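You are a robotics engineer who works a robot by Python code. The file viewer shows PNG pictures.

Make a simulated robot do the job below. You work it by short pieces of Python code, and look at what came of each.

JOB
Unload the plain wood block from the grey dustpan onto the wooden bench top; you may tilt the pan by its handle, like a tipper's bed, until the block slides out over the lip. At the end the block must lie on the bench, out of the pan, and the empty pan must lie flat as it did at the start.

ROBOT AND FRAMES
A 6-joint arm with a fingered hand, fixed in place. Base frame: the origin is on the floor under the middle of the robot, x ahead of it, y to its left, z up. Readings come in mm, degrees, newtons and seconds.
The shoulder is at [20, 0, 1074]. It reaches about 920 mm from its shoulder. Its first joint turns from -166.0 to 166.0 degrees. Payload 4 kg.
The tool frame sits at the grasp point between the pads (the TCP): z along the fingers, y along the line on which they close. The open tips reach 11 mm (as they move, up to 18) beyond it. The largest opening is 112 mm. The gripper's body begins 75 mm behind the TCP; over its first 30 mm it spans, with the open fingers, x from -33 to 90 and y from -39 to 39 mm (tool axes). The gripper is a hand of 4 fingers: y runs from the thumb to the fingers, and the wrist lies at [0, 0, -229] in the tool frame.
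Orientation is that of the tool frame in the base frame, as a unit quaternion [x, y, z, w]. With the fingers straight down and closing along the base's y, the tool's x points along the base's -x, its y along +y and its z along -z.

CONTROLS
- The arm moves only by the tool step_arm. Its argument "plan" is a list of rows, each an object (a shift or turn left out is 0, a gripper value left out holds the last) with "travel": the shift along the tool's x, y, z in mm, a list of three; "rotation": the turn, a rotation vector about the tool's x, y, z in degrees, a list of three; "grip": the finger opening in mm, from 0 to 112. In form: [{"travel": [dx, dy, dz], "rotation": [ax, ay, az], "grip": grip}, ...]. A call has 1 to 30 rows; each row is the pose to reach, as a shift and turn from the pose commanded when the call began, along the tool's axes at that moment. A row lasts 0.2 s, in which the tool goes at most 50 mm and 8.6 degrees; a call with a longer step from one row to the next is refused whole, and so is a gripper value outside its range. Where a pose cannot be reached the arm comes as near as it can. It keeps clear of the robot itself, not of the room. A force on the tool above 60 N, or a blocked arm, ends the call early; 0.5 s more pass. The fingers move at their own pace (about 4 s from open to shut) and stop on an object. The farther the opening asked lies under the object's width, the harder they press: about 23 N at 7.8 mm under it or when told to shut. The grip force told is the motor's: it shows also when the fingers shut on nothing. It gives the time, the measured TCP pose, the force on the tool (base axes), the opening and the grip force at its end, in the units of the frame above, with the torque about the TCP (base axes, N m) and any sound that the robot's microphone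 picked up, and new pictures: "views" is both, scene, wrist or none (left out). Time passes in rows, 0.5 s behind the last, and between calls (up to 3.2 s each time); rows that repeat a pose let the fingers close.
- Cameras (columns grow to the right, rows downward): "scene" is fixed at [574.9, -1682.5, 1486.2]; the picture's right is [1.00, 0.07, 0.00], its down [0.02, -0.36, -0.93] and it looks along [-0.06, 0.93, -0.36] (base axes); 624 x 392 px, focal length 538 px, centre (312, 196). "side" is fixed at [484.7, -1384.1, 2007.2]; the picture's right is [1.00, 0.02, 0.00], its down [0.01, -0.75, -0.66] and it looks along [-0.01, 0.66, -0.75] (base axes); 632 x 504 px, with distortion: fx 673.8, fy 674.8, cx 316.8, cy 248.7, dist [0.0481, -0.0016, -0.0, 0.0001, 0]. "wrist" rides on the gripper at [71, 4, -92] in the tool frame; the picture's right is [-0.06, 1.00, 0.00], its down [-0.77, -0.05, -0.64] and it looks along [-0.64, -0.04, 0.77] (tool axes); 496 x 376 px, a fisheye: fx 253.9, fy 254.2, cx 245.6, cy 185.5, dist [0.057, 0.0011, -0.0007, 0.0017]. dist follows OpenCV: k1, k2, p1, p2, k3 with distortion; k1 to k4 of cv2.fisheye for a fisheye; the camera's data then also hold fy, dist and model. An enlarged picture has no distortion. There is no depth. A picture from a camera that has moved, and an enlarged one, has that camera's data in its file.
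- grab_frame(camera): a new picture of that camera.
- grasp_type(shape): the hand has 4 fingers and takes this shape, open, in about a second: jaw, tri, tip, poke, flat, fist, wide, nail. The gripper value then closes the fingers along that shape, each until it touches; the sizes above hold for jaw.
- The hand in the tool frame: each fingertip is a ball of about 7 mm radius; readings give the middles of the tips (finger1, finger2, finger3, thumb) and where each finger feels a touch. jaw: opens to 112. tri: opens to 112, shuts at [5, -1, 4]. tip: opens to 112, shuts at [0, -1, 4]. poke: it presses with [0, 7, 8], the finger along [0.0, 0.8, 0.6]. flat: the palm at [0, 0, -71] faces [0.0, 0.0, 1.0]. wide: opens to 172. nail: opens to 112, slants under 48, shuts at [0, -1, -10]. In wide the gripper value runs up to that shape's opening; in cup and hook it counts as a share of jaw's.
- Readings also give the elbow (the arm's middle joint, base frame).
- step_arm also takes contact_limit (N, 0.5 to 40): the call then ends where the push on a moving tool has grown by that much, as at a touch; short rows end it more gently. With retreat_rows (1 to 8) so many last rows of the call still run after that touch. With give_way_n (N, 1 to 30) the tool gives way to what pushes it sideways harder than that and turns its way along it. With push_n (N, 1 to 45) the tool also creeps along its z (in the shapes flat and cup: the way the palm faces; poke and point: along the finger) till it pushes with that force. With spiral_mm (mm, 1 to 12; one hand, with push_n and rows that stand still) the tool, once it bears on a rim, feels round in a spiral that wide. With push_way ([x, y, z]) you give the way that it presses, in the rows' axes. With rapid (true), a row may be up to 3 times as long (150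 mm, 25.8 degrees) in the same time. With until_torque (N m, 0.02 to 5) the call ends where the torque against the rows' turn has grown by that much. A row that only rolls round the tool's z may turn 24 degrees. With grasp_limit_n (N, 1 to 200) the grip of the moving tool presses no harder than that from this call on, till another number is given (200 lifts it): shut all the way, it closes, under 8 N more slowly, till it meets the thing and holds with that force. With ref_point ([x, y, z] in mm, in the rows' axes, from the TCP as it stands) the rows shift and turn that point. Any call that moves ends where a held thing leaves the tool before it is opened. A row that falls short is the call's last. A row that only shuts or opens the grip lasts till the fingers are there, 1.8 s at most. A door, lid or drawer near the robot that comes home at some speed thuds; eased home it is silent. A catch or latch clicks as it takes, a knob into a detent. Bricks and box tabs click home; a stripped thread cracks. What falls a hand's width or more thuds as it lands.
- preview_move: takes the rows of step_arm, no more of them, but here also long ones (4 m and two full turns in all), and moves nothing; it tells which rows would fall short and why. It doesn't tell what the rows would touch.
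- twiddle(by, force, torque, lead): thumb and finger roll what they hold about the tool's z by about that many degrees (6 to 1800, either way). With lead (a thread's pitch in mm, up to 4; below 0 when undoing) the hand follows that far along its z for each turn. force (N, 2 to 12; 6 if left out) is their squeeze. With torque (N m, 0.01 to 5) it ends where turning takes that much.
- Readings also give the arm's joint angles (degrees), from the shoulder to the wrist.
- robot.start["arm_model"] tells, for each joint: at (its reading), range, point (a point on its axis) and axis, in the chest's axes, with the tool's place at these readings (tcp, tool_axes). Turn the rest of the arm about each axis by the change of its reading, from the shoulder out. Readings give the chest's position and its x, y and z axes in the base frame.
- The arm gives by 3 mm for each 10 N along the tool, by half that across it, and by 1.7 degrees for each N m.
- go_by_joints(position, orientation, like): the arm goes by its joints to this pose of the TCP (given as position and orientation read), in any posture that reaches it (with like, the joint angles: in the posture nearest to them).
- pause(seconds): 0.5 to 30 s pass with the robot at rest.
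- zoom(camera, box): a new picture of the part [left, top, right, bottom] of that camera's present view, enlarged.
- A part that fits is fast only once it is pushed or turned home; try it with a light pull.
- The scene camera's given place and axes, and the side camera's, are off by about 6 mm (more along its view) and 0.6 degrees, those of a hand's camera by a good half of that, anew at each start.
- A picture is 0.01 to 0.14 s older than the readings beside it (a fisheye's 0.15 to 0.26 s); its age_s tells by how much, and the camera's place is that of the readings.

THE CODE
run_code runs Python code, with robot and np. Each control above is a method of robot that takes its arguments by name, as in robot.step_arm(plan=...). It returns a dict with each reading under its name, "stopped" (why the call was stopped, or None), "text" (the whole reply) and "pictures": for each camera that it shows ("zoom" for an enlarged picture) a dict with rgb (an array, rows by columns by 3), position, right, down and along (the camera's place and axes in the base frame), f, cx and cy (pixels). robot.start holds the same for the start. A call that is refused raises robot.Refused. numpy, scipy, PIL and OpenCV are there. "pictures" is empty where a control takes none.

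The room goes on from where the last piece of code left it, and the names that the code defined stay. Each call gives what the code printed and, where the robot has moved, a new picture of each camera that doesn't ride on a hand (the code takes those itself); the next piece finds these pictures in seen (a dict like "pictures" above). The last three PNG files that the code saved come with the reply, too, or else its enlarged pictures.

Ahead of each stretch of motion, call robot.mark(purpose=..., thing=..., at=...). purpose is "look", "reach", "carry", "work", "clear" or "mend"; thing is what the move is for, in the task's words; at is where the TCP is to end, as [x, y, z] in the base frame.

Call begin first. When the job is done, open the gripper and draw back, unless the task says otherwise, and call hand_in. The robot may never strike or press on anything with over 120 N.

Request:
begin()

```text
The code runs in /workdir/runs/start0.
t: 0.0
position: [136.8, -390.8, 1211.4]
orientation: [-0.001, 1.0, -0.001, 0.0]
force: [-0.6, 0.2, 0.1]
moment: [0.02, 0.0, 0.01]
width: 112.3
finger_force: 0.0
shape: jaw
fingertips: [[19.1, 61.5, 5.2], [0.2, 61.4, 5.3], [-18.5, 62.1, 5.0], [-0.5, -64.5, 2.7]]
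joint angles: [73.4, 10.2, 0.0, 88.7, -0.1, 81.1, -163.3]
elbow: [49.4, -102.9, 1449.6]
chest position: [-0.0, -0.4, 1074.3]
chest axes: [[1.0, -0.0002, 0.0], [0.0002, 1.0, 0.0], [0.0, 0.0, 1.0]]
at 0 s; pictures: scene, side
```

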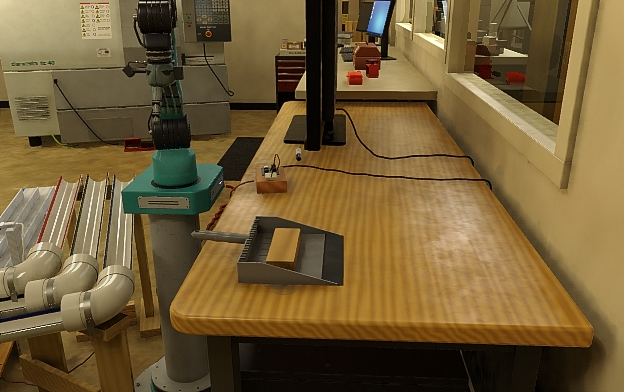

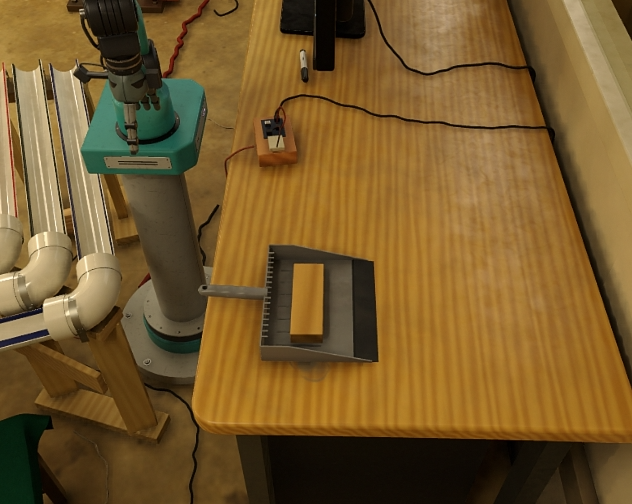

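```python
print(robot.start.keys())
print(robot.start['arm_model'])
for c,p in robot.start['pictures'].items():
    print(c,{k:v for k,v in p.items() if k!='rgb'})
z1=robot.zoom(camera='side',box=[185,220,395,390])
z2=robot.zoom(camera='scene',box=[180,195,360,305])
for z in (z1,z2):
    print({k:v for k,v in z['pictures']['zoom'].items() if k!='rgb'}, z['pictures']['zoom']['rgb'].shape)
w=robot.grab_frame(camera='wrist')
print({k:v for k,v in w['pictures']['wrist'].items() if k!='rgb'})
from PIL import Image
Image.fromarray(z1['pictures']['zoom']['rgb']).save('a.png')
Image.fromarray(z2['pictures']['zoom']['rgb']).save('b.png')
Image.fromarray(w['pictures']['wrist']['rgb']).save('c.png')
```

```text
dict_keys(['stopped', 'text', 't', 'position', 'orientation', 'force', 'moment', 'width', 'finger_force', 'shape', 'fingertips', 'joint angles', 'elbow', 'chest position', 'chest axes', 'pictures', 'arm_model'])
{'at': [73.36, 10.15, 0.0, 88.72, -0.08, 81.15, -163.27], 'range': [[-164.0, 164.0], [-84.0, 118.0], [0.0, 0.0], [2.0, 147.0], [-84.0, 84.0], [-115.0, 115.0], [-172.0, 172.0]], 'point': [[20.0, 0.0, -164.7], [20.0, 0.0, 0.0], [25.9, -19.7, 114.7], [50.1, -100.8, 375.8], [115.1, -318.2, 378.1], [137.2, -391.7, 366.1], [137.2, -391.7, 296.1]], 'axis': [[0.0, 0.0, -1.0], [0.9581, 0.2864, 0.0], [0.0, 0.0, 0.0], [0.9581, 0.2864, 0.0], [-0.0442, 0.1478, -0.988], [0.9577, 0.2877, 0.0002], [0.0001, 0.0004, -1.0]], 'slides': [False, False, False, False, False, False, False], 'tcp': [137.2, -391.6, 137.4], 'tool_axes': [[-1.0, 0.0002, -0.0001], [0.0002, 1.0, 0.0004], [0.0001, 0.0004, -1.0]]}
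scene {'position': array([  574.9, -1682.5,  1486.2]), 'right': array([0.9979, 0.0651, 0.    ]), 'down': array([ 0.0233, -0.3565, -0.934 ]), 'along': array([-0.0608,  0.932 , -0.3572]), 'f': 538.5, 'cx': 312.0, 'cy': 196.0, 'age_s': 0.025}
wrist {'position': array([  66.1, -387.2, 1304.6]), 'right': array([6.29e-02, 9.98e-01, 9.00e-04]), 'down': array([ 0.7647, -0.0488,  0.6425]), 'along': array([ 0.6413, -0.0398, -0.7663]), 'f': 253.9, 'cx': 245.6, 'cy': 185.5, 'fy': 254.2, 'dist': array([ 0.057 ,  0.0011, -0.0007,  0.0017]), 'model': 'fisheye', 'age_s': 0.185}
side {'position': array([  484.7, -1384.1,  2007.2]), 'right': array([0.9998, 0.0184, 0.    ]), 'down': array([ 0.0138, -0.7501, -0.6612]), 'along': array([-0.0122,  0.6611, -0.7502]), 'f': 673.8, 'cx': 316.8, 'cy': 248.7, 'fy': 674.8, 'dist': array([ 0.0481, -0.0016, -0.    ,  0.0001,  0.    ]), 'model': 'radial', 'age_s': 0.04}
{'position': array([  484.7, -1384.1,  2007.2]), 'right': array([0.9998, 0.0184, 0.    ]), 'down': array([ 0.0138, -0.7501, -0.6612]), 'along': array([-0.0122,  0.6611, -0.7502]), 'f': 2005.8, 'cx': 395.5, 'cy': 85.2, 'age_s': 0.04} (504, 632, 3)
{'position': array([  574.9, -1682.5,  1486.2]), 'right': array([0.9979, 0.0651, 0.    ]), 'down': array([ 0.0233, -0.3565, -0.934 ]), 'along': array([-0.0608,  0.932 , -0.3572]), 'f': 1866.8, 'cx': 457.6, 'cy': 8.8, 'age_s': 0.025} (392, 624, 3)
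{'position': array([  66.1, -387.2, 1304.6]), 'right': array([6.29e-02, 9.98e-01, 9.00e-04]), 'down': array([ 0.7647, -0.0488,  0.6425]), 'along': array([ 0.6413, -0.0398, -0.7663]), 'f': 253.9, 'cx': 245.6, 'cy': 185.5, 'fy': 254.2, 'dist': array([ 0.057 ,  0.0011, -0.0007,  0.0017]), 'model': 'fisheye', 'age_s': 0.185}
at 0 s; pictures: a.png, b.png, c.png
```

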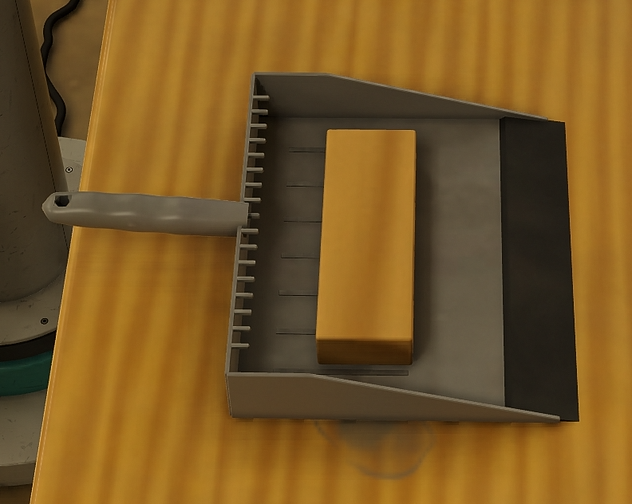

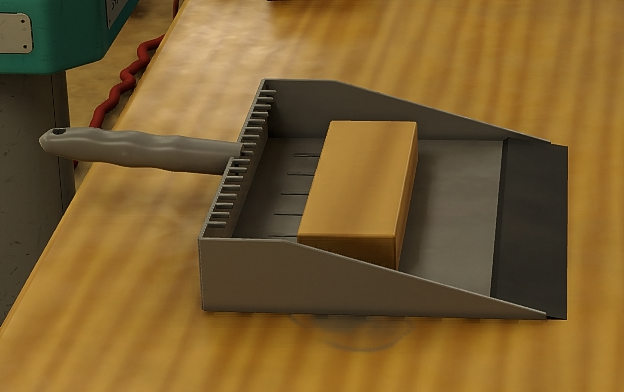

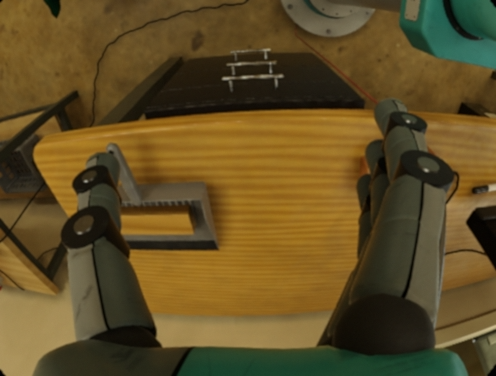

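```python
S=z1['pictures']['zoom'];C=z2['pictures']['zoom']
def ray(p,uv):
    d=p['along']+p['right']*(uv[0]-p['cx'])/p['f']+p['down']*(uv[1]-p['cy'])/p.get('fy',p['f'])
    return np.array(p['position']),d/np.linalg.norm(d)
def tri(*rs):
    A=np.zeros((3,3));b=np.zeros(3)
    for o,d in rs:
        M=np.eye(3)-np.outer(d,d);A+=M;b+=M@o
    x=np.linalg.solve(A,b)
    return x,[round(float(np.linalg.norm(np.cross(x-o,d))),1) for o,d in rs]
pts={'back near top':((227,373),(199,238)),'back far top':((253,73),(262,80)),'back near bot':((231,417),(203,310)),
'lip near':((579,421),(567,320)),'lip far':((565,122),(568,146)),
'blk top far L':((327,129),(331,121)),'blk top far R':((415,130),(417,122)),'blk top near L':((317,339),(298,235)),'blk top near R':((413,340),(396,236)),
'handle end':((43,208),(40,142)),'hole':((62,199),(59,130)),'handle root':((243,218),(232,158)),
'side near kink':((315,374),(291,239)),'side far kink':((329,73),(334,81))}
for k,(a,b) in pts.items():
    x,e=tri(ray(S,a),ray(C,b));print(k,x.round(1),e)
z3=robot.zoom(camera='side',box=[190,255,290,335])
z4=robot.zoom(camera='scene',box=[180,205,280,268])
Image.fromarray(z3['pictures']['zoom']['rgb']).save('a.png')
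Image.fromarray(z4['pictures']['zoom']['rgb']).save('b.png')
z5=robot.zoom(camera='wrist',box=[85,130,235,260])
Image.fromarray(z5['pictures']['zoom']['rgb']).save('c.png')
```

```text
back near top [ 362.4 -702.8  961.5] [6.0, 6.0]
back far top [ 360.2 -450.9  956.7] [7.4, 7.4]
back near bot [ 362.3 -704.1  913.2] [5.6, 5.6]
lip near [ 582.4 -703.   914.1] [5.9, 5.9]
lip far [ 581.8 -453.5  912.2] [7.1, 7.1]
blk top far L [ 414.2 -489.5  943.2] [6.6, 6.6]
blk top far R [ 475.2 -490.4  944.7] [6.6, 6.6]
blk top near L [ 415.9 -665.8  945.9] [5.9, 5.9]
blk top near R [ 476.7 -666.6  947.7] [5.9, 5.9]
handle end [ 231.5 -577.1  961.9] [6.2, 6.2]
hole [ 244.9 -576.2  970.7] [6.4, 6.4]
handle root [ 361.4 -577.8  955. ] [7.8, 7.8]
side near kink [ 417.2 -703.1  962.8] [5.4, 5.4]
side far kink [ 413.1 -450.5  957.4] [7.9, 7.9]
at 0 s; pictures: a.png, b.png, c.png
```

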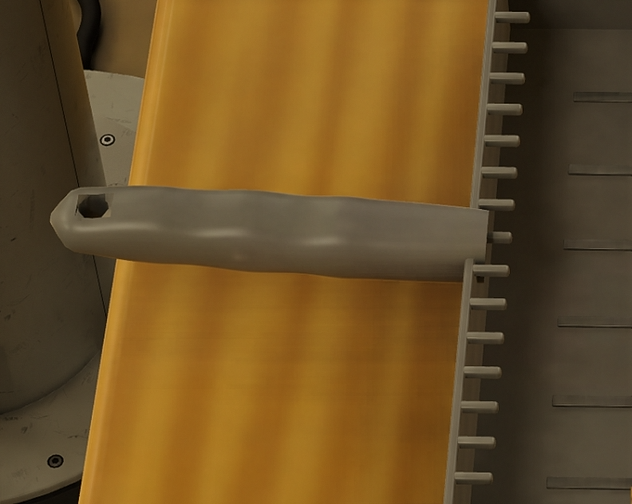

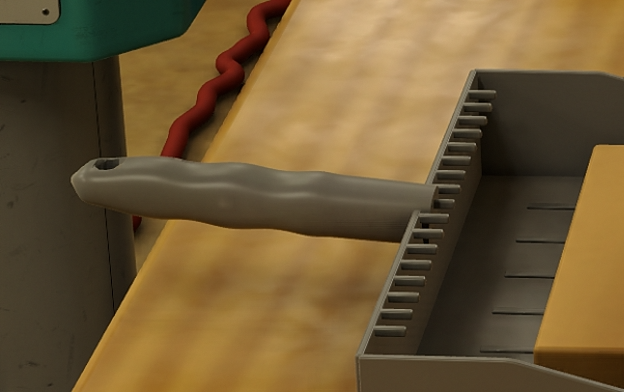

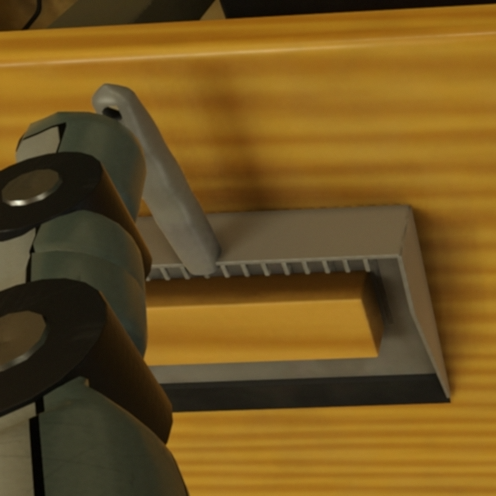

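```python
W=z5['pictures']['zoom'];print({k:v for k,v in W.items() if k!='rgb'})
wp={'back far top':(400,257),'lip far':(450,402),'hole':(112,113),'blk top far L':(362,298),'blk top far R':(379,356)}
for k,c in wp.items():
    a,b=pts[k]
    for n,rs in (('all',(ray(S,a),ray(C,b),ray(W,c))),('side+w',(ray(S,a),ray(W,c))),('scene+w',(ray(C,b),ray(W,c)))):
        x,e=tri(*rs);print(k,n,x.round(1),e)
from scipy.spatial.transform import Rotation as R
def proj(p,X):
    d=np.array(X)-p['position'];z=d@p['along']
    return np.array([p['cx']+p['f']*(d@p['right'])/z,p['cy']+p.get('fy',p['f'])*(d@p['down'])/z])
st=robot.start
R0=R.from_quat(st['orientation']);P0=np.array(st['position'])
tips=[P0+R0.apply(t) for t in st['fingertips']]
import cv2
za=robot.zoom(camera='side',box=[75,65,195,165])['pictures']['zoom']
zb=robot.zoom(camera='scene',box=[110,70,230,160])['pictures']['zoom']
for z,n in ((za,'a.png'),(zb,'b.png')):
    im=z['rgb'].copy()
    for t in tips:
        u=proj(z,t);print(u);cv2.circle(im,tuple(int(round(v)) for v in u),3,(255,0,0),1)
    Image.fromarray(im).save(n)
```

```text
{'position': array([  66.1, -387.2, 1304.6]), 'right': array([6.29e-02, 9.98e-01, 9.00e-04]), 'down': array([ 0.7647, -0.0488,  0.6425]), 'along': array([ 0.6413, -0.0398, -0.7663]), 'f': 718.2, 'cx': 525.9, 'cy': 215.6, 'age_s': 0.185}
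back far top all [ 365.2 -481.   978.3] [11.1, 11.0, 3.6]
back far top side+w [ 367.2 -479.9  985.5] [5.5, 5.5]
back far top scene+w [ 363.7 -486.7  975. ] [5.7, 5.7]
lip far all [ 580.7 -481.6  932.9] [10.7, 10.0, 3.4]
lip far side+w [ 582.9 -480.9  938.3] [5.9, 5.9]
lip far scene+w [ 577.7 -486.4  930.7] [4.9, 4.9]
hole all [ 250.3 -603.4  991. ] [12.3, 8.3, 6.4]
hole side+w [ 250.5 -601.   998.7] [8.1, 8.1]
hole scene+w [ 249.5 -612.4  986.7] [0.2, 0.2]
blk top far L all [ 417.  -517.6  963.7] [10.9, 9.4, 3.7]
blk top far L side+w [ 418.3 -516.5  970.1] [6.2, 6.2]
blk top far L scene+w [ 415.5 -523.4  960.6] [4.1, 4.1]
blk top far R all [ 476.6 -517.8  964.9] [10.5, 9.7, 3.5]
blk top far R side+w [ 478.2 -516.9  970.9] [5.7, 5.7]
blk top far R scene+w [ 474.7 -523.1  962.2] [4.7, 4.7]
[320.60405056 226.36133696]
[370.03754352 227.23587582]
[419.14109811 225.96187202]
[305.7096196  438.11927627]
[308.62690476 158.02038764]
[339.97014919 158.62992934]
[371.36256343 158.29395337]
[271.49882892 200.28119854]
at 0 s; pictures: a.png, b.png
```

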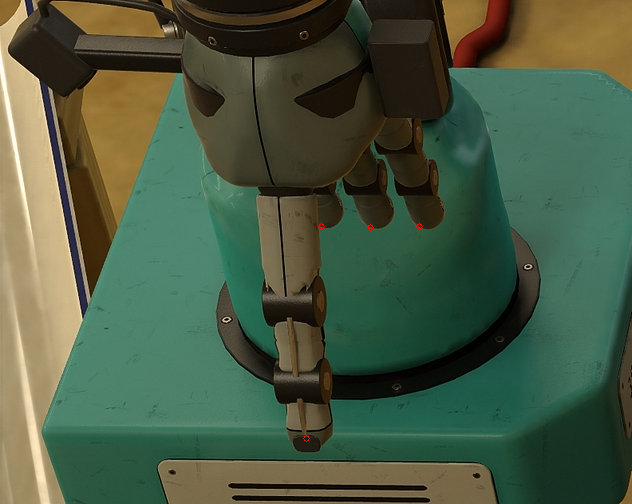

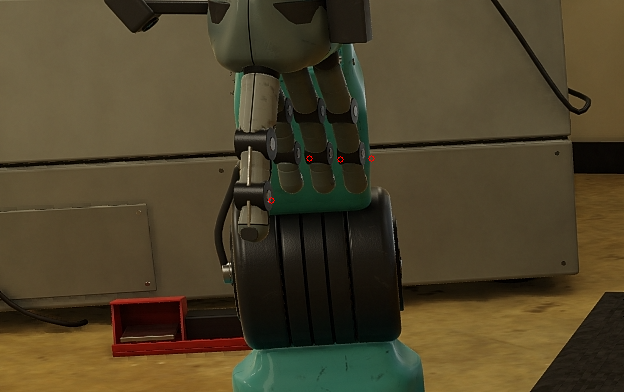

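```python
from scipy.optimize import least_squares
def adj(p,e):
    q=dict(p);r=R.from_rotvec(np.radians(e[3:]))
    q['position']=np.array(p['position'])+e[:3]
    for k in('right','down','along'):q[k]=r.apply(p[k])
    return q
def adjw(p,e,Rt):
    return adj(p,np.r_[Rt.apply(e[:3]),Rt.apply(e[3:])])
obs=[] # cam, pic, name, uv, sigma(px), Rt
for k,(a,b) in pts.items():
    s=4 if k in('handle root','handle end') else 1.5
    if 'kink' in k: s=4
    if k=='handle root': continue
    obs+= [('side',S,k,a,s,None),('scene',C,k,b,s,None)]
for k,c in wp.items(): obs.append(('wrist',W,k,c,2,R0))
known={'f1':tips[0],'f2':tips[1],'f3':tips[2],'th':tips[3]}
for k,a,b in (('f1',(326,211),(290,182)),('f2',(376,212),(323,183)),('f3',(426,212),(356,183)),('th',(308,433),(253,229))):
    obs+=[('side',za,k,a,4,None),('scene',zb,k,b,3,None)]
def solve(obs,extra=None):
    names=sorted({o[2] for o in obs if o[2] not in known})
    x0=np.zeros(18+3*len(names))
    for i,n in enumerate(names):
        rs=[ray(o[1],o[3]) for o in obs if o[2]==n]
        x0[18+3*i:21+3*i]=tri(*rs)[0]
    def unpack(x):
        E={'side':x[:6],'scene':x[6:12],'wrist':x[12:18]}
        X={n:x[18+3*i:21+3*i] for i,n in enumerate(names)};X.update(known);return E,X
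    def res(x):
        E,X=unpack(x);r=[]
        for cam,p,n,uv,s,Rt in obs:
            q=adjw(p,E[cam],Rt) if cam=='wrist' else adj(p,E[cam])
            r+=list((proj(q,X[n])-uv)/s)
        for cam,f in(('side',1),('scene',1),('wrist',.55)):
            r+=list(E[cam][:3]/(5*f))+list(E[cam][3:]/(.4*f))
        for a,b in (('back near top','back far top'),('lip near','lip far'),('blk top far L','blk top near L'),('blk top far R','blk top near R')):
            r.append((X[a][2]-X[b][2])/.5)
        r.append((X['lip near'][2]-X['back near bot'][2])/1.5)
        return np.array(r)
    s=least_squares(res,x0)
    cov=np.linalg.inv(s.jac.T@s.jac);sd=np.sqrt(np.diag(cov))
    E,X=unpack(s.x)
    print('cost',s.cost,{k:v.round(2) for k,v in E.items()})
    for i,n in enumerate(names):print(n,X[n].round(1),sd[18+3*i:21+3*i].round(1))
    return E,X
E,X=solve(obs)
```

```text
cost 15.735019742227616 {'side': array([-0.74,  1.67, -0.61, -0.25,  0.11,  0.03]), 'scene': array([ 0.25, -0.17,  3.73,  0.39,  0.16, -0.44]), 'wrist': array([-7.42,  2.4 ,  2.62, -0.06, -0.09, -0.2 ])}
back far top [ 367.7 -479.   983.1] [1.4 2.3 2. ]
back near bot [ 367.7 -722.   936.4] [1.9 2.6 2.6]
back near top [ 367.8 -720.2  983.1] [1.7 2.3 2. ]
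blk top far L [ 419.5 -515.1  968. ] [1.5 2.4 2.1]
blk top far R [ 478.9 -515.4  968.9] [1.6 2.5 2.3]
blk top near L [ 420.2 -684.6  968. ] [1.7 2.4 2.2]
blk top near R [ 479.6 -684.7  968.9] [1.8 2.5 2.3]
handle end [ 241.2 -599.8  986.6] [2.8 6.2 5.2]
hole [ 253.6 -600.4  995.6] [1.5 2.1 1.9]
lip far [ 583.  -479.2  936.3] [1.8 2.9 2.6]
lip near [ 582.8 -721.2  936.3] [2.  2.7 2.6]
side far kink [ 418.6 -477.4  982. ] [2.4 7.5 5.7]
side near kink [ 421.4 -720.7  984.3] [2.4 5.4 5. ]
at 0 s; pictures: none, as the robot has not moved
```

```python
S3=adj(z3['pictures']['zoom'],E['side']);C4=adj(z4['pictures']['zoom'],E['scene'])
def onplane(p,uv,ax,val):
    o,d=ray(p,uv);return o+d*(val-o[ax])/d[ax]
for nm,p,L in(('side',S3,[(110,186,258),(160,189,263),(240,190,271),(300,197,273),(350,197,278),(440,206,281)]),('scene',C4,[(110,157,208),(160,157,218),(200,163,221),(240,163,228),(280,172,230),(325,172,237),(390,181,241)])):
    for u,a,b in L:
        c=onplane(p,(u,(a+b)/2),1,-600.3);dep=(c-p['position'])@p['along']
        d1=ray(p,(u,a))[1];d2=ray(p,(u,b))[1]
        print(nm,c.round(1),'thick',round(np.arccos(d1@d2)*np.linalg.norm(c-p['position']),1),'elev',round(np.degrees(np.arctan2(-d1[2]-d2[2],d1[1]+d2[1])),1))
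Sa=adj(S,E['side'])
print('bench edge',onplane(Sa,(108,0),2,930),onplane(Sa,(31,500),2,930))
am=st['arm_model'];CH=np.array(st['chest position'])
q0=np.array(am['at']);AX=np.array(am['axis']);PT=np.array(am['point']);RG=np.array(am['range'])
J=[0,1,3,4,5,6]
def fk(q,allp=False):
    Rr=np.eye(3);t=np.zeros(3);ps=[]
    for j in J:
        ps.append(Rr@PT[j]+t+CH)
        r=R.from_rotvec(AX[j]/np.linalg.norm(AX[j])*np.radians(q[j]-q0[j])).as_matrix()
        t=t+Rr@(PT[j]-r@PT[j]);Rr=Rr@r
    P=Rr@np.array(am['tcp'])+t+CH;M=Rr@np.array(am['tool_axes']).T
    return (P,M,ps) if allp else (P,M)
def ik(P,Rt,qs):
    def f(x):
        q=np.zeros(7);q[J]=x;p,M=fk(q)
        return np.r_[p-P,5*np.degrees((R.from_matrix(M)*Rt.inv()).as_rotvec())]
    s=least_squares(f,np.clip(qs[J],RG[J,0]+.1,RG[J,1]-.1),bounds=(RG[J,0],RG[J,1]),max_nfev=60)
    q=np.zeros(7);q[J]=s.x;return q,np.linalg.norm(s.fun)
def Rg(phi,p):
    return R.from_euler('x',-phi,degrees=True)*R.from_euler('y',-p,degrees=True)*R.from_quat([0,1,0,0])
LIP=np.array([583,-600.3,936.3])
def tilt(G,Rr,th,sh):
    r=R.from_euler('y',th,degrees=True)
    return LIP+[sh,0,0]+r.apply(G-LIP),r*Rr
G=np.array([290,-600.3,982])
print(Rg(45,20).as_matrix().round(2))
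for phi,p in((0,0),(0,45),(0,80),(30,20),(45,0),(45,15),(55,0),(55,15),(65,10)):
    q=q0.copy();print('phi,p',phi,p)
    for th,sh in((0,0),(10,65),(25,65),(35,65),(45,65),(35,0)):
        q,e=ik(*tilt(G,Rg(phi,p),th,sh),q);print('  ',th,sh,q[J].round(0),round(e,1))
```

```text
side [ 258.7 -600.3  987.1] thick 21.7 elev 52.5
side [ 273.6 -600.3  985.4] thick 22.3 elev 52.6
side [ 297.6 -600.3  983.7] thick 24.4 elev 52.6
side [ 315.7 -600.3  981.9] thick 23.0 elev 52.6
side [ 330.7 -600.3  981. ] thick 24.5 elev 52.7
side [ 357.9 -600.3  978.7] thick 22.7 elev 52.7
scene [ 255.1 -600.3  987.4] thick 18.3 elev 24.9
scene [ 273.2 -600.3  985.9] thick 21.9 elev 25.0
scene [ 287.7 -600.3  984.5] thick 20.8 elev 25.0
scene [ 302.1 -600.3  983.4] thick 23.3 elev 25.1
scene [ 316.6 -600.3  981.6] thick 20.8 elev 25.2
scene [ 332.8 -600.3  980.6] thick 23.3 elev 25.2
scene [ 356.3 -600.3  978.6] thick 21.5 elev 25.3
bench edge [ 249.5835421  -361.78484631  930.        ] [ 250.23427171 -778.30390654  930.        ]
[[-0.94  0.    0.34]
 [-0.24  0.71 -0.66]
 [-0.24 -0.71 -0.66]]
phi,p 0 0
   0 0 [  66.   60.   42.   -0.   78. -156.] 0.0
   10 65 [  56.   60.   34.   26.   83. -172.] 57.1
   25 65 [  52.   52.   45.   31.   77. -172.] 143.0
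   35 65 [  48.   49.   49.   36.   73. -172.] 203.5
   45 65 [  44.   47.   53.   42.   68. -172.] 264.6
   35 0 [  51.   45.   56.   35.   71. -172.] 187.6
phi,p 0 45
   0 0 [  86.   61.   56.  -63.   37. -125.] 0.0
   10 65 [  77.   65.   31.  -67.   53. -101.] 8.0
   25 65 [  68.   56.   34.  -50.   68. -107.] 46.1
   35 65 [  54.   65.    4.   20.   99. -163.] 65.9
   45 65 [  53.   60.   13.    0.   95. -143.] 101.3
   35 0 [  59.   64.    4.   25.  104. -172.] 42.3
phi,p 0 80
   0 0 [  93.   75.   54.  -84.    9. -130.] 9.9
   10 65 [  85.   69.   47.  -76.   16. -117.] 0.0
   25 65 [ 79.  66.  25. -76.  34. -93.] 10.5
   35 65 [ 73.  60.  28. -69.  44. -91.] 36.6
   45 65 [ 67.  55.  29. -58.  54. -94.] 68.2
   35 0 [ 80.  58.  30. -76.  44. -91.] 27.5
phi,p 30 20
   0 0 [  70.   41.   92.  -10.   13. -161.] 0.0
   10 65 [  58.   43.   74.    6.   33. -160.] 0.0
   25 65 [  50.   46.   57.   25.   50. -172.] 35.7
   35 65 [  46.   44.   58.   29.   49. -172.] 96.9
   45 65 [  42.   43.   59.   33.   47. -172.] 158.8
   35 0 [  50.   39.   67.   28.   46. -172.] 86.7
phi,p 45 0
   0 0 [  55.   42.   96.   24.    3. -155.] 0.0
   10 65 [  44.   48.   73.   40.   23. -166.] 0.0
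   25 65 [  38.   47.   72.   51.   22. -172.] 67.1
   35 65 [  34.   46.   75.   57.   17. -172.] 124.5
   45 65 [  30.   47.   77.   63.   12. -172.] 181.9
   35 0 [  37.   42.   82.   57.   15. -172.] 105.7
phi,p 45 15
   0 0 [  64.   39.  102.    4.   -8. -161.] 0.0
   10 65 [  52.   41.   85.   19.   12. -163.] 0.0
   25 65 [  44.   42.   73.   34.   25. -172.] 39.6
   35 65 [  39.   41.   73.   41.   24. -172.] 98.1
   45 65 [  35.   42.   74.   47.   20. -172.] 157.5
   35 0 [  43.   37.   82.   40.   20. -172.] 87.3
phi,p 55 0
   0 0 [  52.   44.  102.   31.  -12. -149.] 0.0
   10 65 [  43.   47.   82.   43.    8. -161.] 0.0
   25 65 [  37.   48.   75.   54.   12. -172.] 45.6
   35 65 [  33.   47.   77.   60.    7. -172.] 102.2
   45 65 [  29.   48.   79.   66.    2. -172.] 158.9
   35 0 [  36.   43.   85.   60.    6. -172.] 82.5
phi,p 55 15
   0 0 [  62.   40.  108.    9.  -24. -160.] 0.0
   10 65 [  50.   41.   93.   23.   -4. -162.] 0.0
   25 65 [  42.   41.   81.   37.   11. -172.] 30.7
   35 65 [  37.   41.   80.   44.   11. -172.] 86.9
   45 65 [  33.   42.   80.   51.    8. -172.] 144.9
   35 0 [  41.   37.   89.   43.    7. -172.] 76.4
phi,p 65 10
   0 0 [  55.   44.  111.   26.  -35. -149.] 0.0
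   10 65 [  46.   44.   96.   35.  -15. -157.] 0.0
   25 65 [  40.   43.   84.   45.   -0. -172.] 19.5
   35 65 [  35.   44.   83.   52.   -2. -172.] 75.1
   45 65 [  31.   45.   84.   59.   -5. -172.] 132.1
   35 0 [  39.   39.   92.   51.   -5. -172.] 61.4
at 0 s; pictures: none, as the robot has not moved
```

```python
FL=R.from_euler('z',180,degrees=True)
G=np.array([295,-600.3,983.8])
for fl in (1,0):
  for phi,p in(((40,-5),(50,-5),(50,10),(55,5),(60,-5),(60,10),(70,-5),(70,10)) if fl else ((75,15),(85,10),(70,30),(80,30))):
    q=q0.copy();print('flip',fl,'phi,p',phi,p)
    if fl:q[6]=20
    for th,sh in((0,0),(10,65),(25,65),(30,65),(35,65),(40,65),(45,65),(50,65),(45,0)):
        q,e=ik(*tilt(G,Rg(phi,p)*(FL if fl else R.identity()),th,sh),q);print('  ',th,sh,q[J].round(0),round(e,1))
```

```text
flip 1 phi,p 40 -5
   0 0 [53. 44. 88. 28. 15. 23.] 0.0
   10 65 [43. 54. 59. 49. 35.  5.] 0.0
   25 65 [ 37.  64.  27.  77.  39. -33.] 37.8
   30 65 [ 35.  64.  27.  79.  36. -38.] 58.1
   35 65 [ 34.  64.  26.  81.  33. -42.] 78.4
   40 65 [ 32.  65.  24.  83.  29. -47.] 98.6
   45 65 [ 31.  65.  23.  84.  25. -52.] 118.5
   50 65 [ 29.  66.  23.  84.  22. -55.] 138.1
   45 0 [ 34.  62.  29.  84.  26. -51.] 84.0
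flip 1 phi,p 50 -5
   0 0 [51. 45. 95. 34.  1. 29.] 0.0
   10 65 [41. 51. 71. 48. 19. 13.] 0.0
   25 65 [ 35.  67.  25.  76.  32. -31.] 9.8
   30 65 [ 34.  67.  24.  78.  30. -36.] 28.7
   35 65 [ 33.  67.  23.  80.  27. -41.] 47.8
   40 65 [ 31.  67.  22.  81.  24. -46.] 66.8
   45 65 [ 30.  67.  21.  81.  21. -51.] 85.7
   50 65 [ 29.  68.  20.  82.  17. -56.] 104.3
   45 0 [ 33.  66.  22.  84.  22. -53.] 49.6
flip 1 phi,p 50 10
   0 0 [ 59.  40. 103.  14. -12.  23.] 0.0
   10 65 [48. 43. 85. 28.  8. 18.] 0.0
   25 65 [40. 49. 60. 48. 29. -6.] 0.0
   30 65 [ 38.  57.  39.  61.  37. -24.] 0.0
   35 65 [ 36.  62.  25.  69.  38. -38.] 18.3
   40 65 [ 34.  62.  25.  71.  36. -43.] 40.4
   45 65 [ 33.  62.  24.  73.  33. -47.] 62.4
   50 65 [ 31.  62.  23.  74.  30. -52.] 84.2
   45 0 [ 36.  60.  25.  76.  34. -51.] 28.7
flip 1 phi,p 55 5
   0 0 [ 54.  42. 104.  25. -16.  28.] 0.0
   10 65 [44. 45. 85. 36.  4. 19.] 0.0
   25 65 [38. 51. 61. 53. 22. -6.] 0.0
   30 65 [ 36.  57.  44.  63.  28. -21.] 0.0
   35 65 [ 34.  65.  23.  72.  31. -40.] 12.5
   40 65 [ 33.  64.  23.  74.  29. -44.] 33.0
   45 65 [ 31.  65.  22.  75.  26. -49.] 53.6
   50 65 [ 30.  65.  21.  75.  24. -54.] 73.9
   45 0 [ 34.  63.  23.  78.  28. -52.] 18.5
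flip 1 phi,p 60 -5
   0 0 [ 48.  47. 100.  41. -12.  36.] 0.0
   10 65 [40. 51. 79. 51.  5. 21.] 0.0
   25 65 [ 35.  58.  52.  66.  18. -10.] 0.0
   30 65 [ 33.  69.  21.  77.  23. -35.] 0.5
   35 65 [ 32.  69.  21.  78.  20. -40.] 18.0
   40 65 [ 31.  69.  20.  78.  18. -45.] 35.7
   45 65 [ 30.  69.  19.  78.  16. -50.] 53.4
   50 65 [ 29.  69.  18.  78.  13. -55.] 71.0
   45 0 [ 33.  68.  20.  81.  17. -52.] 16.6
flip 1 phi,p 60 10
   0 0 [ 56.  42. 108.  22. -27.  27.] 0.0
   10 65 [46. 43. 92. 32. -7. 21.] 0.0
   25 65 [40. 45. 73. 45. 12. -0.] 0.0
   30 65 [ 38.  48.  63.  51.  18. -10.] 0.0
   35 65 [ 36.  54.  48.  58.  25. -23.] 0.0
   40 65 [ 34.  64.  22.  69.  30. -44.] 8.6
   45 65 [ 32.  64.  22.  70.  28. -48.] 29.7
   50 65 [ 31.  64.  21.  71.  26. -53.] 50.7
   45 0 [ 35.  55.  39.  67.  26. -41.] 0.0
flip 1 phi,p 70 -5
   0 0 [ 45.  51. 102.  51. -23.  46.] 0.0
   10 65 [38. 53. 84. 56. -7. 28.] 0.0
   25 65 [35. 55. 66. 64.  3.  1.] 0.0
   30 65 [ 33.  58.  57.  67.   6. -10.] 0.0
   35 65 [ 32.  62.  43.  71.   9. -23.] 0.0
   40 65 [ 31.  71.  18.  76.  12. -43.] 5.6
   45 65 [ 30.  71.  17.  75.  10. -49.] 21.9
   50 65 [ 29.  71.  17.  75.   8. -54.] 38.4
   45 0 [ 33.  58.  48.  73.   6. -32.] 0.0
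flip 1 phi,p 70 10
   0 0 [ 53.  47. 111.  33. -41.  36.] 0.0
   10 65 [ 44.  46.  97.  39. -21.  25.] 0.0
   25 65 [40. 44. 83. 45. -3.  4.] 0.0
   30 65 [38. 46. 76. 48.  2. -4.] 0.0
   35 65 [ 36.  48.  67.  52.   8. -13.] 0.0
   40 65 [ 34.  52.  54.  57.  13. -24.] 0.0
   45 65 [ 32.  61.  32.  64.  20. -42.] 0.0
   50 65 [ 31.  66.  20.  67.  22. -54.] 17.5
   45 0 [ 36.  46.  65.  56.  10. -26.] 0.0
flip 0 phi,p 75 15
   0 0 [  56.   48.  114.   31.  -52. -146.] 0.0
   10 65 [  47.   45.  102.   35.  -32. -156.] 0.0
   25 65 [  41.   42.   91.   41.  -15. -172.] 12.3
   30 65 [  38.   43.   90.   45.  -14. -172.] 37.4
   35 65 [  36.   43.   89.   49.  -13. -172.] 63.9
   40 65 [  34.   44.   88.   53.  -14. -172.] 91.1
   45 65 [  32.   45.   88.   56.  -15. -172.] 118.9
   50 65 [  30.   46.   88.   59.  -16. -172.] 146.9
   45 0 [  35.   41.   96.   56.  -17. -172.] 102.6
flip 0 phi,p 85 10
   0 0 [  49.   58.  110.   63.  -55. -118.] 0.0
   10 65 [  43.   52.  100.   53.  -40. -143.] 0.0
   25 65 [  40.   46.   92.   49.  -26. -169.] 0.0
   30 65 [  38.   46.   90.   52.  -24. -172.] 17.6
   35 65 [  35.   47.   90.   56.  -24. -172.] 44.2
   40 65 [  33.   47.   89.   59.  -24. -172.] 71.5
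   45 65 [  32.   48.   89.   63.  -25. -172.] 99.2
   50 65 [  30.   49.   89.   66.  -27. -172.] 127.0
   45 0 [  35.   44.   98.   62.  -28. -172.] 80.0
flip 0 phi,p 70 30
   0 0 [  65.   45.  114.   -2.  -52. -172.] 28.4
   10 65 [  56.   41.  105.    7.  -33. -172.] 9.3
   25 65 [  46.   37.   95.   23.  -13. -172.] 43.3
   30 65 [  43.   37.   93.   28.  -10. -172.] 62.5
   35 65 [  40.   37.   91.   32.   -7. -172.] 84.7
   40 65 [  38.   38.   89.   36.   -5. -172.] 108.9
   45 65 [  35.   39.   88.   40.   -5. -172.] 134.6
   50 65 [  33.   40.   87.   43.   -5. -172.] 161.2
   45 0 [  38.   35.   97.   41.   -9. -172.] 127.6
flip 0 phi,p 80 30
   0 0 [  64.   49.  116.    3.  -67. -172.] 28.4
   10 65 [  55.   44.  108.   13.  -48. -172.] 13.8
   25 65 [  45.   39.  101.   28.  -29. -172.] 47.9
   30 65 [  42.   39.   99.   33.  -25. -172.] 66.1
   35 65 [  39.   39.   97.   37.  -22. -172.] 87.1
   40 65 [  37.   39.   95.   41.  -20. -172.] 110.2
   45 65 [  34.   40.   94.   45.  -19. -172.] 134.8
   50 65 [  32.   41.   93.   48.  -18. -172.] 160.5
   45 0 [  37.   36.  103.   45.  -23. -172.] 127.0
at 0 s; pictures: none, as the robot has not moved
```

```python
m1=robot.zoom(camera='side',box=[220,0,440,175])['pictures']['zoom']
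m2=robot.zoom(camera='scene',box=[160,0,480,200])['pictures']['zoom']
m3=robot.zoom(camera='wrist',box=[346,130,496,330])['pictures']['zoom']
for z,n in((m1,'a'),(m2,'b'),(m3,'c')):Image.fromarray(z['rgb']).save(n+'.png')
```

```text
at 0 s; pictures: a.png, b.png, c.png
```

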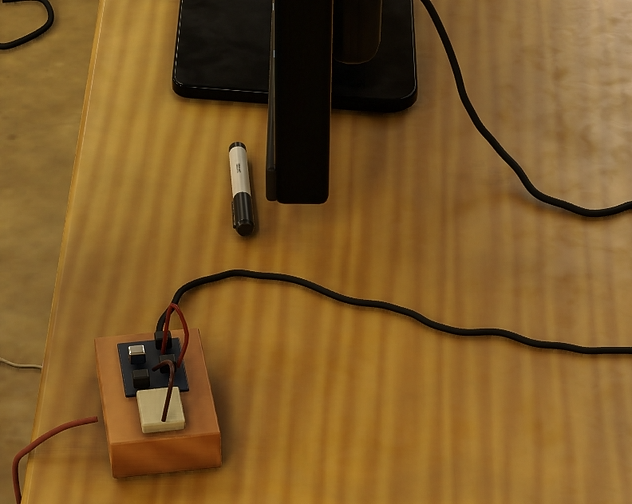

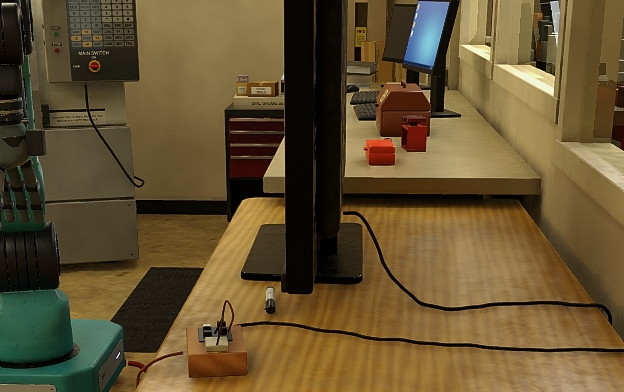

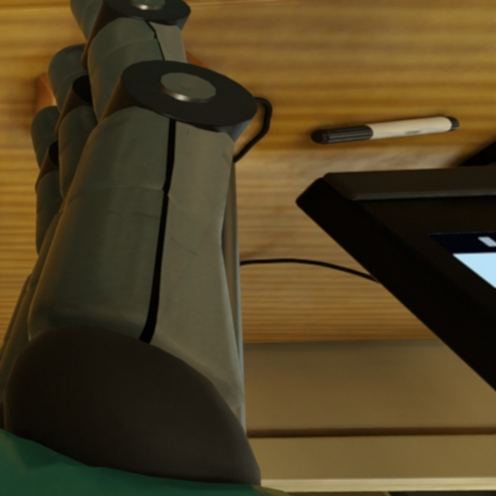

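```python
M1=adj(m1,E['side']);M2=adj(m2,E['scene'])
print('monitor near bottom',tri(ray(M1,(277,203)),ray(M2,(286,293))),tri(ray(M1,(328,203)),ray(M2,(312,293))))
print('switch',tri(ray(M1,(221,433)),ray(M2,(247,352))),tri(ray(M1,(174,304)),ray(M2,(227,301))))
for phi,p in ((60,5),(60,10),(65,5)):
  q=q0.copy();q[6]=20;print(phi,p)
  for th,sh in((0,0),(10,65),(25,65),(30,65),(35,65),(38,65),(35,0)):
    q,e=ik(*tilt(G,Rg(phi,p)*FL,th,sh),q);P,M,ps=fk(q,True);print(th,sh,round(e,1),q[J].round(0),[x.round(0) for x in ps[2:5]])
a=robot.zoom(camera='scene',box=[60,0,280,140])['pictures']['zoom'];Image.fromarray(a['rgb']).save('a.png')
b=robot.zoom(camera='side',box=[30,0,230,160])['pictures']['zoom'];Image.fromarray(b['rgb']).save('b.png')
c=robot.zoom(camera='scene',box=[270,225,370,290])['pictures']['zoom'];Image.fromarray(c['rgb']).save('c.png')
```

```text
monitor near bottom (array([451.67439493, 132.34477608, 979.73135134]), [0.7, 0.7]) (array([498.26570442, 132.05648193, 980.44650209]), [0.6, 0.6])
switch (array([ 412.80503583, -180.76563279,  974.19837839]), [0.3, 0.3]) (array([ 371.31528341,  -78.32692202, 1024.40092647]), [0.3, 0.3])
60 5
0 0 0.0 [ 53.  44. 106.  29. -23.  32.] [array([ 197., -236., 1330.]), array([ 285., -353., 1156.]), array([ 275., -403., 1098.])]
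10 65 0.0 [44. 45. 89. 39. -3. 22.] [array([ 240., -209., 1320.]), array([ 375., -338., 1191.]), array([ 373., -403., 1149.])]
25 65 0.0 [38. 49. 68. 52. 14. -2.] [array([ 270., -195., 1302.]), array([ 441., -328., 1234.]), array([ 437., -403., 1213.])]
30 65 0.0 [ 36.  53.  56.  58.  19. -13.] [array([ 288., -195., 1280.]), array([ 469., -327., 1243.]), array([ 462., -403., 1230.])]
35 65 0.0 [ 34.  61.  34.  68.  25. -32.] [array([ 316., -200., 1231.]), array([ 504., -327., 1248.]), array([ 488., -403., 1245.])]
38 65 9.2 [ 33.  66.  22.  72.  27. -42.] [array([ 329., -202., 1201.]), array([ 515., -323., 1248.]), array([ 495., -398., 1249.])]
35 0 0.0 [ 38.  46.  67.  57.  16. -15.] [array([ 261., -191., 1315.]), array([ 434., -328., 1262.]), array([ 423., -403., 1245.])]
60 10
0 0 0.0 [ 56.  42. 108.  22. -27.  27.] [array([ 181., -241., 1336.]), array([ 260., -360., 1159.]), array([ 255., -405., 1096.])]
10 65 0.0 [46. 43. 92. 32. -7. 21.] [array([ 224., -212., 1332.]), array([ 351., -343., 1198.]), array([ 353., -405., 1151.])]
25 65 0.0 [40. 45. 73. 45. 12. -0.] [array([ 252., -195., 1321.]), array([ 416., -332., 1246.]), array([ 419., -405., 1220.])]
30 65 0.0 [ 38.  48.  63.  51.  18. -10.] [array([ 269., -194., 1304.]), array([ 445., -330., 1257.]), array([ 444., -405., 1239.])]
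35 65 0.0 [ 36.  54.  48.  58.  25. -23.] [array([ 293., -196., 1273.]), array([ 477., -328., 1264.]), array([ 471., -405., 1255.])]
38 65 0.2 [ 34.  64.  23.  69.  31. -42.] [array([ 322., -205., 1212.]), array([ 505., -329., 1262.]), array([ 488., -405., 1264.])]
35 0 0.0 [ 40.  43.  71.  51.  16. -13.] [array([ 243., -189., 1333.]), array([ 411., -330., 1276.]), array([ 406., -405., 1255.])]
65 5
0 0 0.0 [ 52.  45. 108.  34. -29.  36.] [array([ 208., -238., 1320.]), array([ 291., -344., 1137.]), array([ 275., -394., 1080.])]
10 65 0.0 [ 43.  46.  91.  42. -10.  24.] [array([ 245., -209., 1315.]), array([ 376., -329., 1174.]), array([ 370., -394., 1131.])]
25 65 0.0 [38. 48. 74. 51.  6.  1.] [array([ 268., -192., 1307.]), array([ 434., -321., 1222.]), array([ 430., -394., 1197.])]
30 65 0.0 [36. 50. 64. 56. 11. -8.] [array([ 282., -190., 1293.]), array([ 459., -319., 1233.]), array([ 453., -394., 1215.])]
35 65 0.0 [ 34.  55.  51.  61.  16. -21.] [array([ 300., -191., 1268.]), array([ 487., -317., 1241.]), array([ 478., -394., 1231.])]
38 65 0.0 [ 33.  59.  39.  66.  19. -31.] [array([ 316., -193., 1240.]), array([ 506., -317., 1244.]), array([ 494., -394., 1239.])]
35 0 0.0 [ 38.  44.  74.  55.   8. -11.] [array([ 254., -186., 1325.]), array([ 422., -320., 1252.]), array([ 413., -394., 1231.])]
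at 0 s; pictures: a.png, b.png, c.png
```

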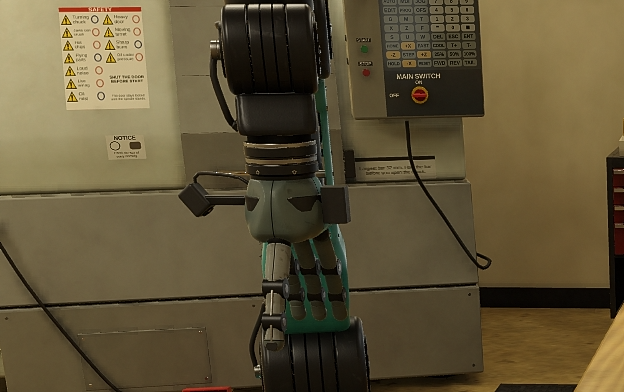

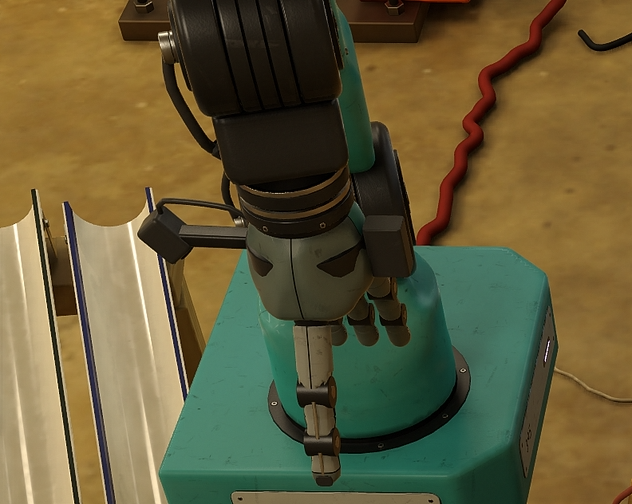

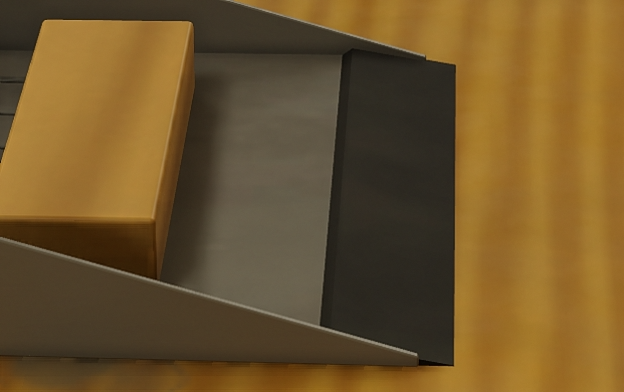

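```python
ZA=adj(za,E['side']);ZB=adj(zb,E['scene'])
for n,a,b in(('base',(286,192),(260,70)),('A',(293,305),(254,143)),('B',(302,380),(252,194)),('tip',(308,433),(253,229))):
    x,e=tri(ray(ZA,a),ray(ZB,b));print(n,R0.inv().apply(x-P0).round(1),e)
Rh=R.from_euler('y',5.1,degrees=True)
for gx in(280,295,310):
  Gx=np.array([gx,-600.3,983.8-(gx-295)*0.089])
  for phi,p in((55,10),(60,10),(60,14),(65,10),(65,14)):
    out=[]
    for sh in(65,30,0):
        q=np.array([44,45,0,89,39,-3,22.]);
        for th in range(20,70):
            q,e=ik(*tilt(Gx-(Rh*Rg(phi,p)).apply([0,0,7]),Rh*Rg(phi,p)*FL,th,sh),q)
            if e>.5 or q[3]<32:break
        out.append(th-1)
    print(gx,phi,p,out)
```

```text
base [ -2.  -35.  -76.9] [0.0, 0.0]
A [  0.2 -50.1 -40. ] [0.0, 0.0]
B [  0.7 -59.4 -14.1] [0.1, 0.1]
tip [  0.1 -67.3   3.4] [0.5, 0.5]
280 55 10 [33, 37, 40]
280 60 10 [36, 41, 45]
280 60 14 [38, 42, 45]
280 65 10 [40, 45, 49]
280 65 14 [42, 46, 50]
295 55 10 [32, 36, 40]
295 60 10 [36, 40, 44]
295 60 14 [37, 41, 45]
295 65 10 [39, 44, 48]
295 65 14 [41, 45, 49]
310 55 10 [31, 35, 39]
310 60 10 [35, 39, 43]
310 60 14 [36, 41, 45]
310 65 10 [39, 44, 48]
310 65 14 [40, 45, 49]
at 0 s; pictures: none, as the robot has not moved
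```

```python
RG_=Rh*Rg(65,10)*FL
Hc=np.array([288,-600.3,984.5])
Pg=Hc-RG_.apply([0,0,7])
Ppre=Pg-RG_.apply([0,0,55])
cmdP=P0.copy();cmdR=R0
def rows(poses,grips=None):
    out=[]
    for i,(P,Rr) in enumerate(poses):
        r={'travel':[float(v) for v in cmdR.inv().apply(P-cmdP)],'rotation':[float(v) for v in np.degrees((cmdR.inv()*Rr).as_rotvec())]}
        if grips is not None:r['grip']=float(grips[i])
        out.append(r)
    return out
def trap(n,a=3,b=3):
    v=np.ones(n)
    for i in range(a):v[i]=(i+1)/(a+1)
    for i in range(b):v[n-1-i]=(i+1)/(b+1)
    return np.cumsum(v)/v.sum()
def check(poses,q):
    pP,pR=cmdP,cmdR
    for P,Rr in poses:
        q,e=ik(P,Rr,q)
        print(P.round(0),q[J].round(0),round(e,1),'step',round(np.linalg.norm(P-pP),1),round(np.degrees((pR.inv()*Rr).magnitude()),1));pP,pR=P,Rr
sw=((RG_*FL.inv())*R0.inv()).as_rotvec()
c1=P0+(Ppre-P0)*0.3+[0,0,20];c2=Ppre-RG_.apply([0,0,70])
poses=[]
for s in trap(30,3,4):
    P=(1-s)**3*P0+3*(1-s)**2*s*c1+3*(1-s)*s*s*c2+s**3*Ppre
    poses.append((P,R.from_rotvec(sw*s)*R0*R.from_euler('z',180*s,degrees=True)))
check(poses,q0.copy())
gr=np.maximum(44,112-np.arange(1,31)*4.0)
plan=rows(poses,gr)
print(robot.preview_move(plan=plan)['text'])
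```

```text
[ 138. -392. 1210.] [  73.   10.   90.    1.   80. -162.] 0.0 step 2.1 1.7
[ 141. -395. 1208.] [  72.   10.   90.    2.   78. -160.] 0.0 step 4.4 3.5
[ 145. -399. 1204.] [  71.    9.   91.    4.   76. -156.] 0.0 step 6.9 5.2
[ 150. -404. 1198.] [  70.    9.   93.    5.   72. -149.] 0.0 step 9.7 6.9
[ 156. -409. 1191.] [  69.    9.   95.    6.   68. -143.] 0.0 step 10.3 6.9
[ 162. -414. 1184.] [  68.    9.   97.    7.   64. -136.] 0.0 step 10.8 6.9
[ 168. -420. 1177.] [  67.    9.   99.    8.   60. -129.] 0.0 step 11.2 6.9
[ 175. -425. 1168.] [  66.    9.  101.    9.   55. -122.] 0.0 step 11.6 6.9
[ 182. -430. 1160.] [  65.    9.  103.   10.   51. -115.] 0.0 step 12.0 6.9
[ 188. -436. 1151.] [  63.    9.  104.   11.   46. -108.] 0.0 step 12.3 6.9
[ 195. -441. 1142.] [  62.   10.  106.   12.   42. -100.] 0.0 step 12.5 6.9
[ 202. -447. 1133.] [ 61.  10. 108.  12.  37. -93.] 0.0 step 12.7 6.9
[ 209. -452. 1124.] [ 60.  11. 110.  13.  32. -85.] 0.0 step 12.8 6.9
[ 216. -458. 1115.] [ 59.  12. 112.  14.  28. -78.] 0.0 step 12.8 6.9
[ 222. -463. 1105.] [ 58.  13. 113.  15.  23. -70.] 0.0 step 12.8 6.9
[ 229. -469. 1096.] [ 57.  14. 115.  16.  18. -63.] 0.0 step 12.7 6.9
[ 235. -475. 1087.] [ 56.  16. 116.  17.  13. -55.] 0.0 step 12.5 6.9
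[ 241. -481. 1078.] [ 55.  17. 117.  18.   8. -47.] 0.0 step 12.3 6.9
[ 247. -487. 1069.] [ 54.  19. 118.  19.   4. -39.] 0.0 step 12.1 6.9
[ 252. -493. 1061.] [ 53.  21. 119.  20.  -1. -31.] 0.0 step 11.7 6.9
[ 257. -499. 1052.] [ 53.  23. 120.  22.  -5. -23.] 0.0 step 11.4 6.9
[ 262. -505. 1045.] [ 52.  25. 120.  23. -10. -15.] 0.0 step 10.9 6.9
[ 266. -511. 1038.] [ 51.  27. 121.  25. -14.  -7.] 0.0 step 10.5 6.9
[ 270. -518. 1031.] [ 51.  29. 121.  26. -18.   1.] 0.0 step 10.0 6.9
[ 273. -524. 1025.] [ 51.  31. 121.  28. -22.   9.] 0.0 step 9.5 6.9
[ 276. -531. 1020.] [ 50.  33. 121.  30. -26.  17.] 0.0 step 9.0 6.9
[ 278. -537. 1016.] [ 50.  35. 121.  32. -29.  24.] 0.0 step 6.9 5.5
[ 279. -541. 1013.] [ 50.  36. 121.  33. -31.  29.] 0.0 step 5.0 4.1
[ 279. -544. 1012.] [ 50.  37. 121.  34. -33.  33.] 0.0 step 3.2 2.8
[ 280. -545. 1011.] [ 50.  37. 121.  34. -33.  34.] 0.0 step 1.6 1.4
every row is in reach
fingertips at the last pose, as now bent (base frame): [[304.0, -573.0, 1065.0], [285.0, -576.0, 1065.0], [267.0, -579.0, 1065.0], [275.0, -521.0, 952.0]]
at 0 s; pictures: scene, side
```

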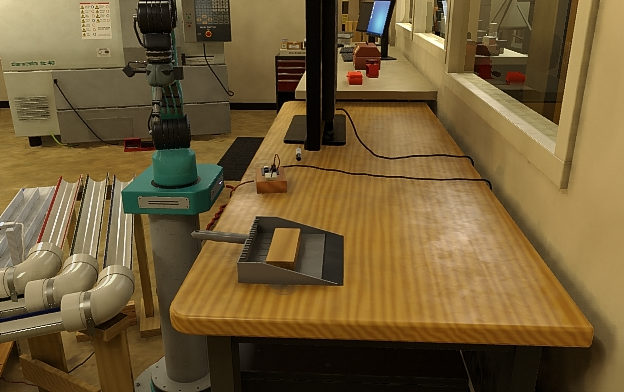

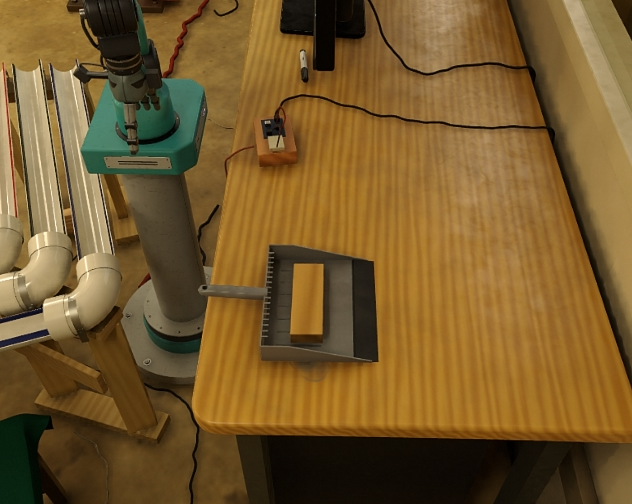

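```python
def go(poses,grips=None,**kw):
    global cmdP,cmdR,last
    r=robot.step_arm(plan=rows(poses,grips),**kw);last=r
    if r['stopped'] is None: cmdP,cmdR=poses[-1][0].copy(),poses[-1][1]
    else: cmdP,cmdR=np.array(r['position']),R.from_quat(r['orientation'])
    print(r['text'])
    print('err',(np.array(r['position'])-poses[-1][0]).round(1),np.degrees((R.from_quat(r['orientation'])*poses[-1][1].inv()).as_rotvec()).round(2))
    return r
robot.mark(purpose='reach',thing='handle of the grey dustpan',at=[float(v) for v in Pg])
r=go(poses,gr,views='wrist')
w=robot.grab_frame(camera='wrist')['pictures']['wrist']
Image.fromarray(w['rgb']).resize((992,752)).save('a.png')
s1=robot.zoom(camera='side',box=[170,190,330,320])['pictures']['zoom'];Image.fromarray(s1['rgb']).save('b.png')
s2=robot.zoom(camera='scene',box=[160,170,320,270])['pictures']['zoom'];Image.fromarray(s2['rgb']).save('c.png')
```

```text
t: 6.3
position: [279.1, -544.4, 1010.9]
orientation: [0.845, 0.069, 0.036, 0.529]
force: [-0.2, 0.3, -0.4]
moment: [0.02, 0.01, 0.02]
width: 43.9
finger_force: 0.0
shape: jaw
fingertips: [[19.3, 28.9, 3.8], [0.1, 28.8, 3.9], [-19.0, 29.5, 4.1], [-0.3, -30.1, 3.3]]
joint angles: [50.1, 36.9, 0.0, 120.4, 33.8, -32.7, 34.0]
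elbow: [189.0, -199.6, 1363.3]
joints allow a turn about the tool's z of: [130.0, -200.0]
chest position: [-0.0, -0.4, 1074.3]
chest axes: [[1.0, 0.0, 0.0], [0.0, 1.0, 0.0], [0.0, 0.0, 1.0]]
err [-0.5  0.6 -0.3] [ 0.5  -0.05 -0.16]
at 6 s; pictures: scene, side, a.png, b.png, c.png
```

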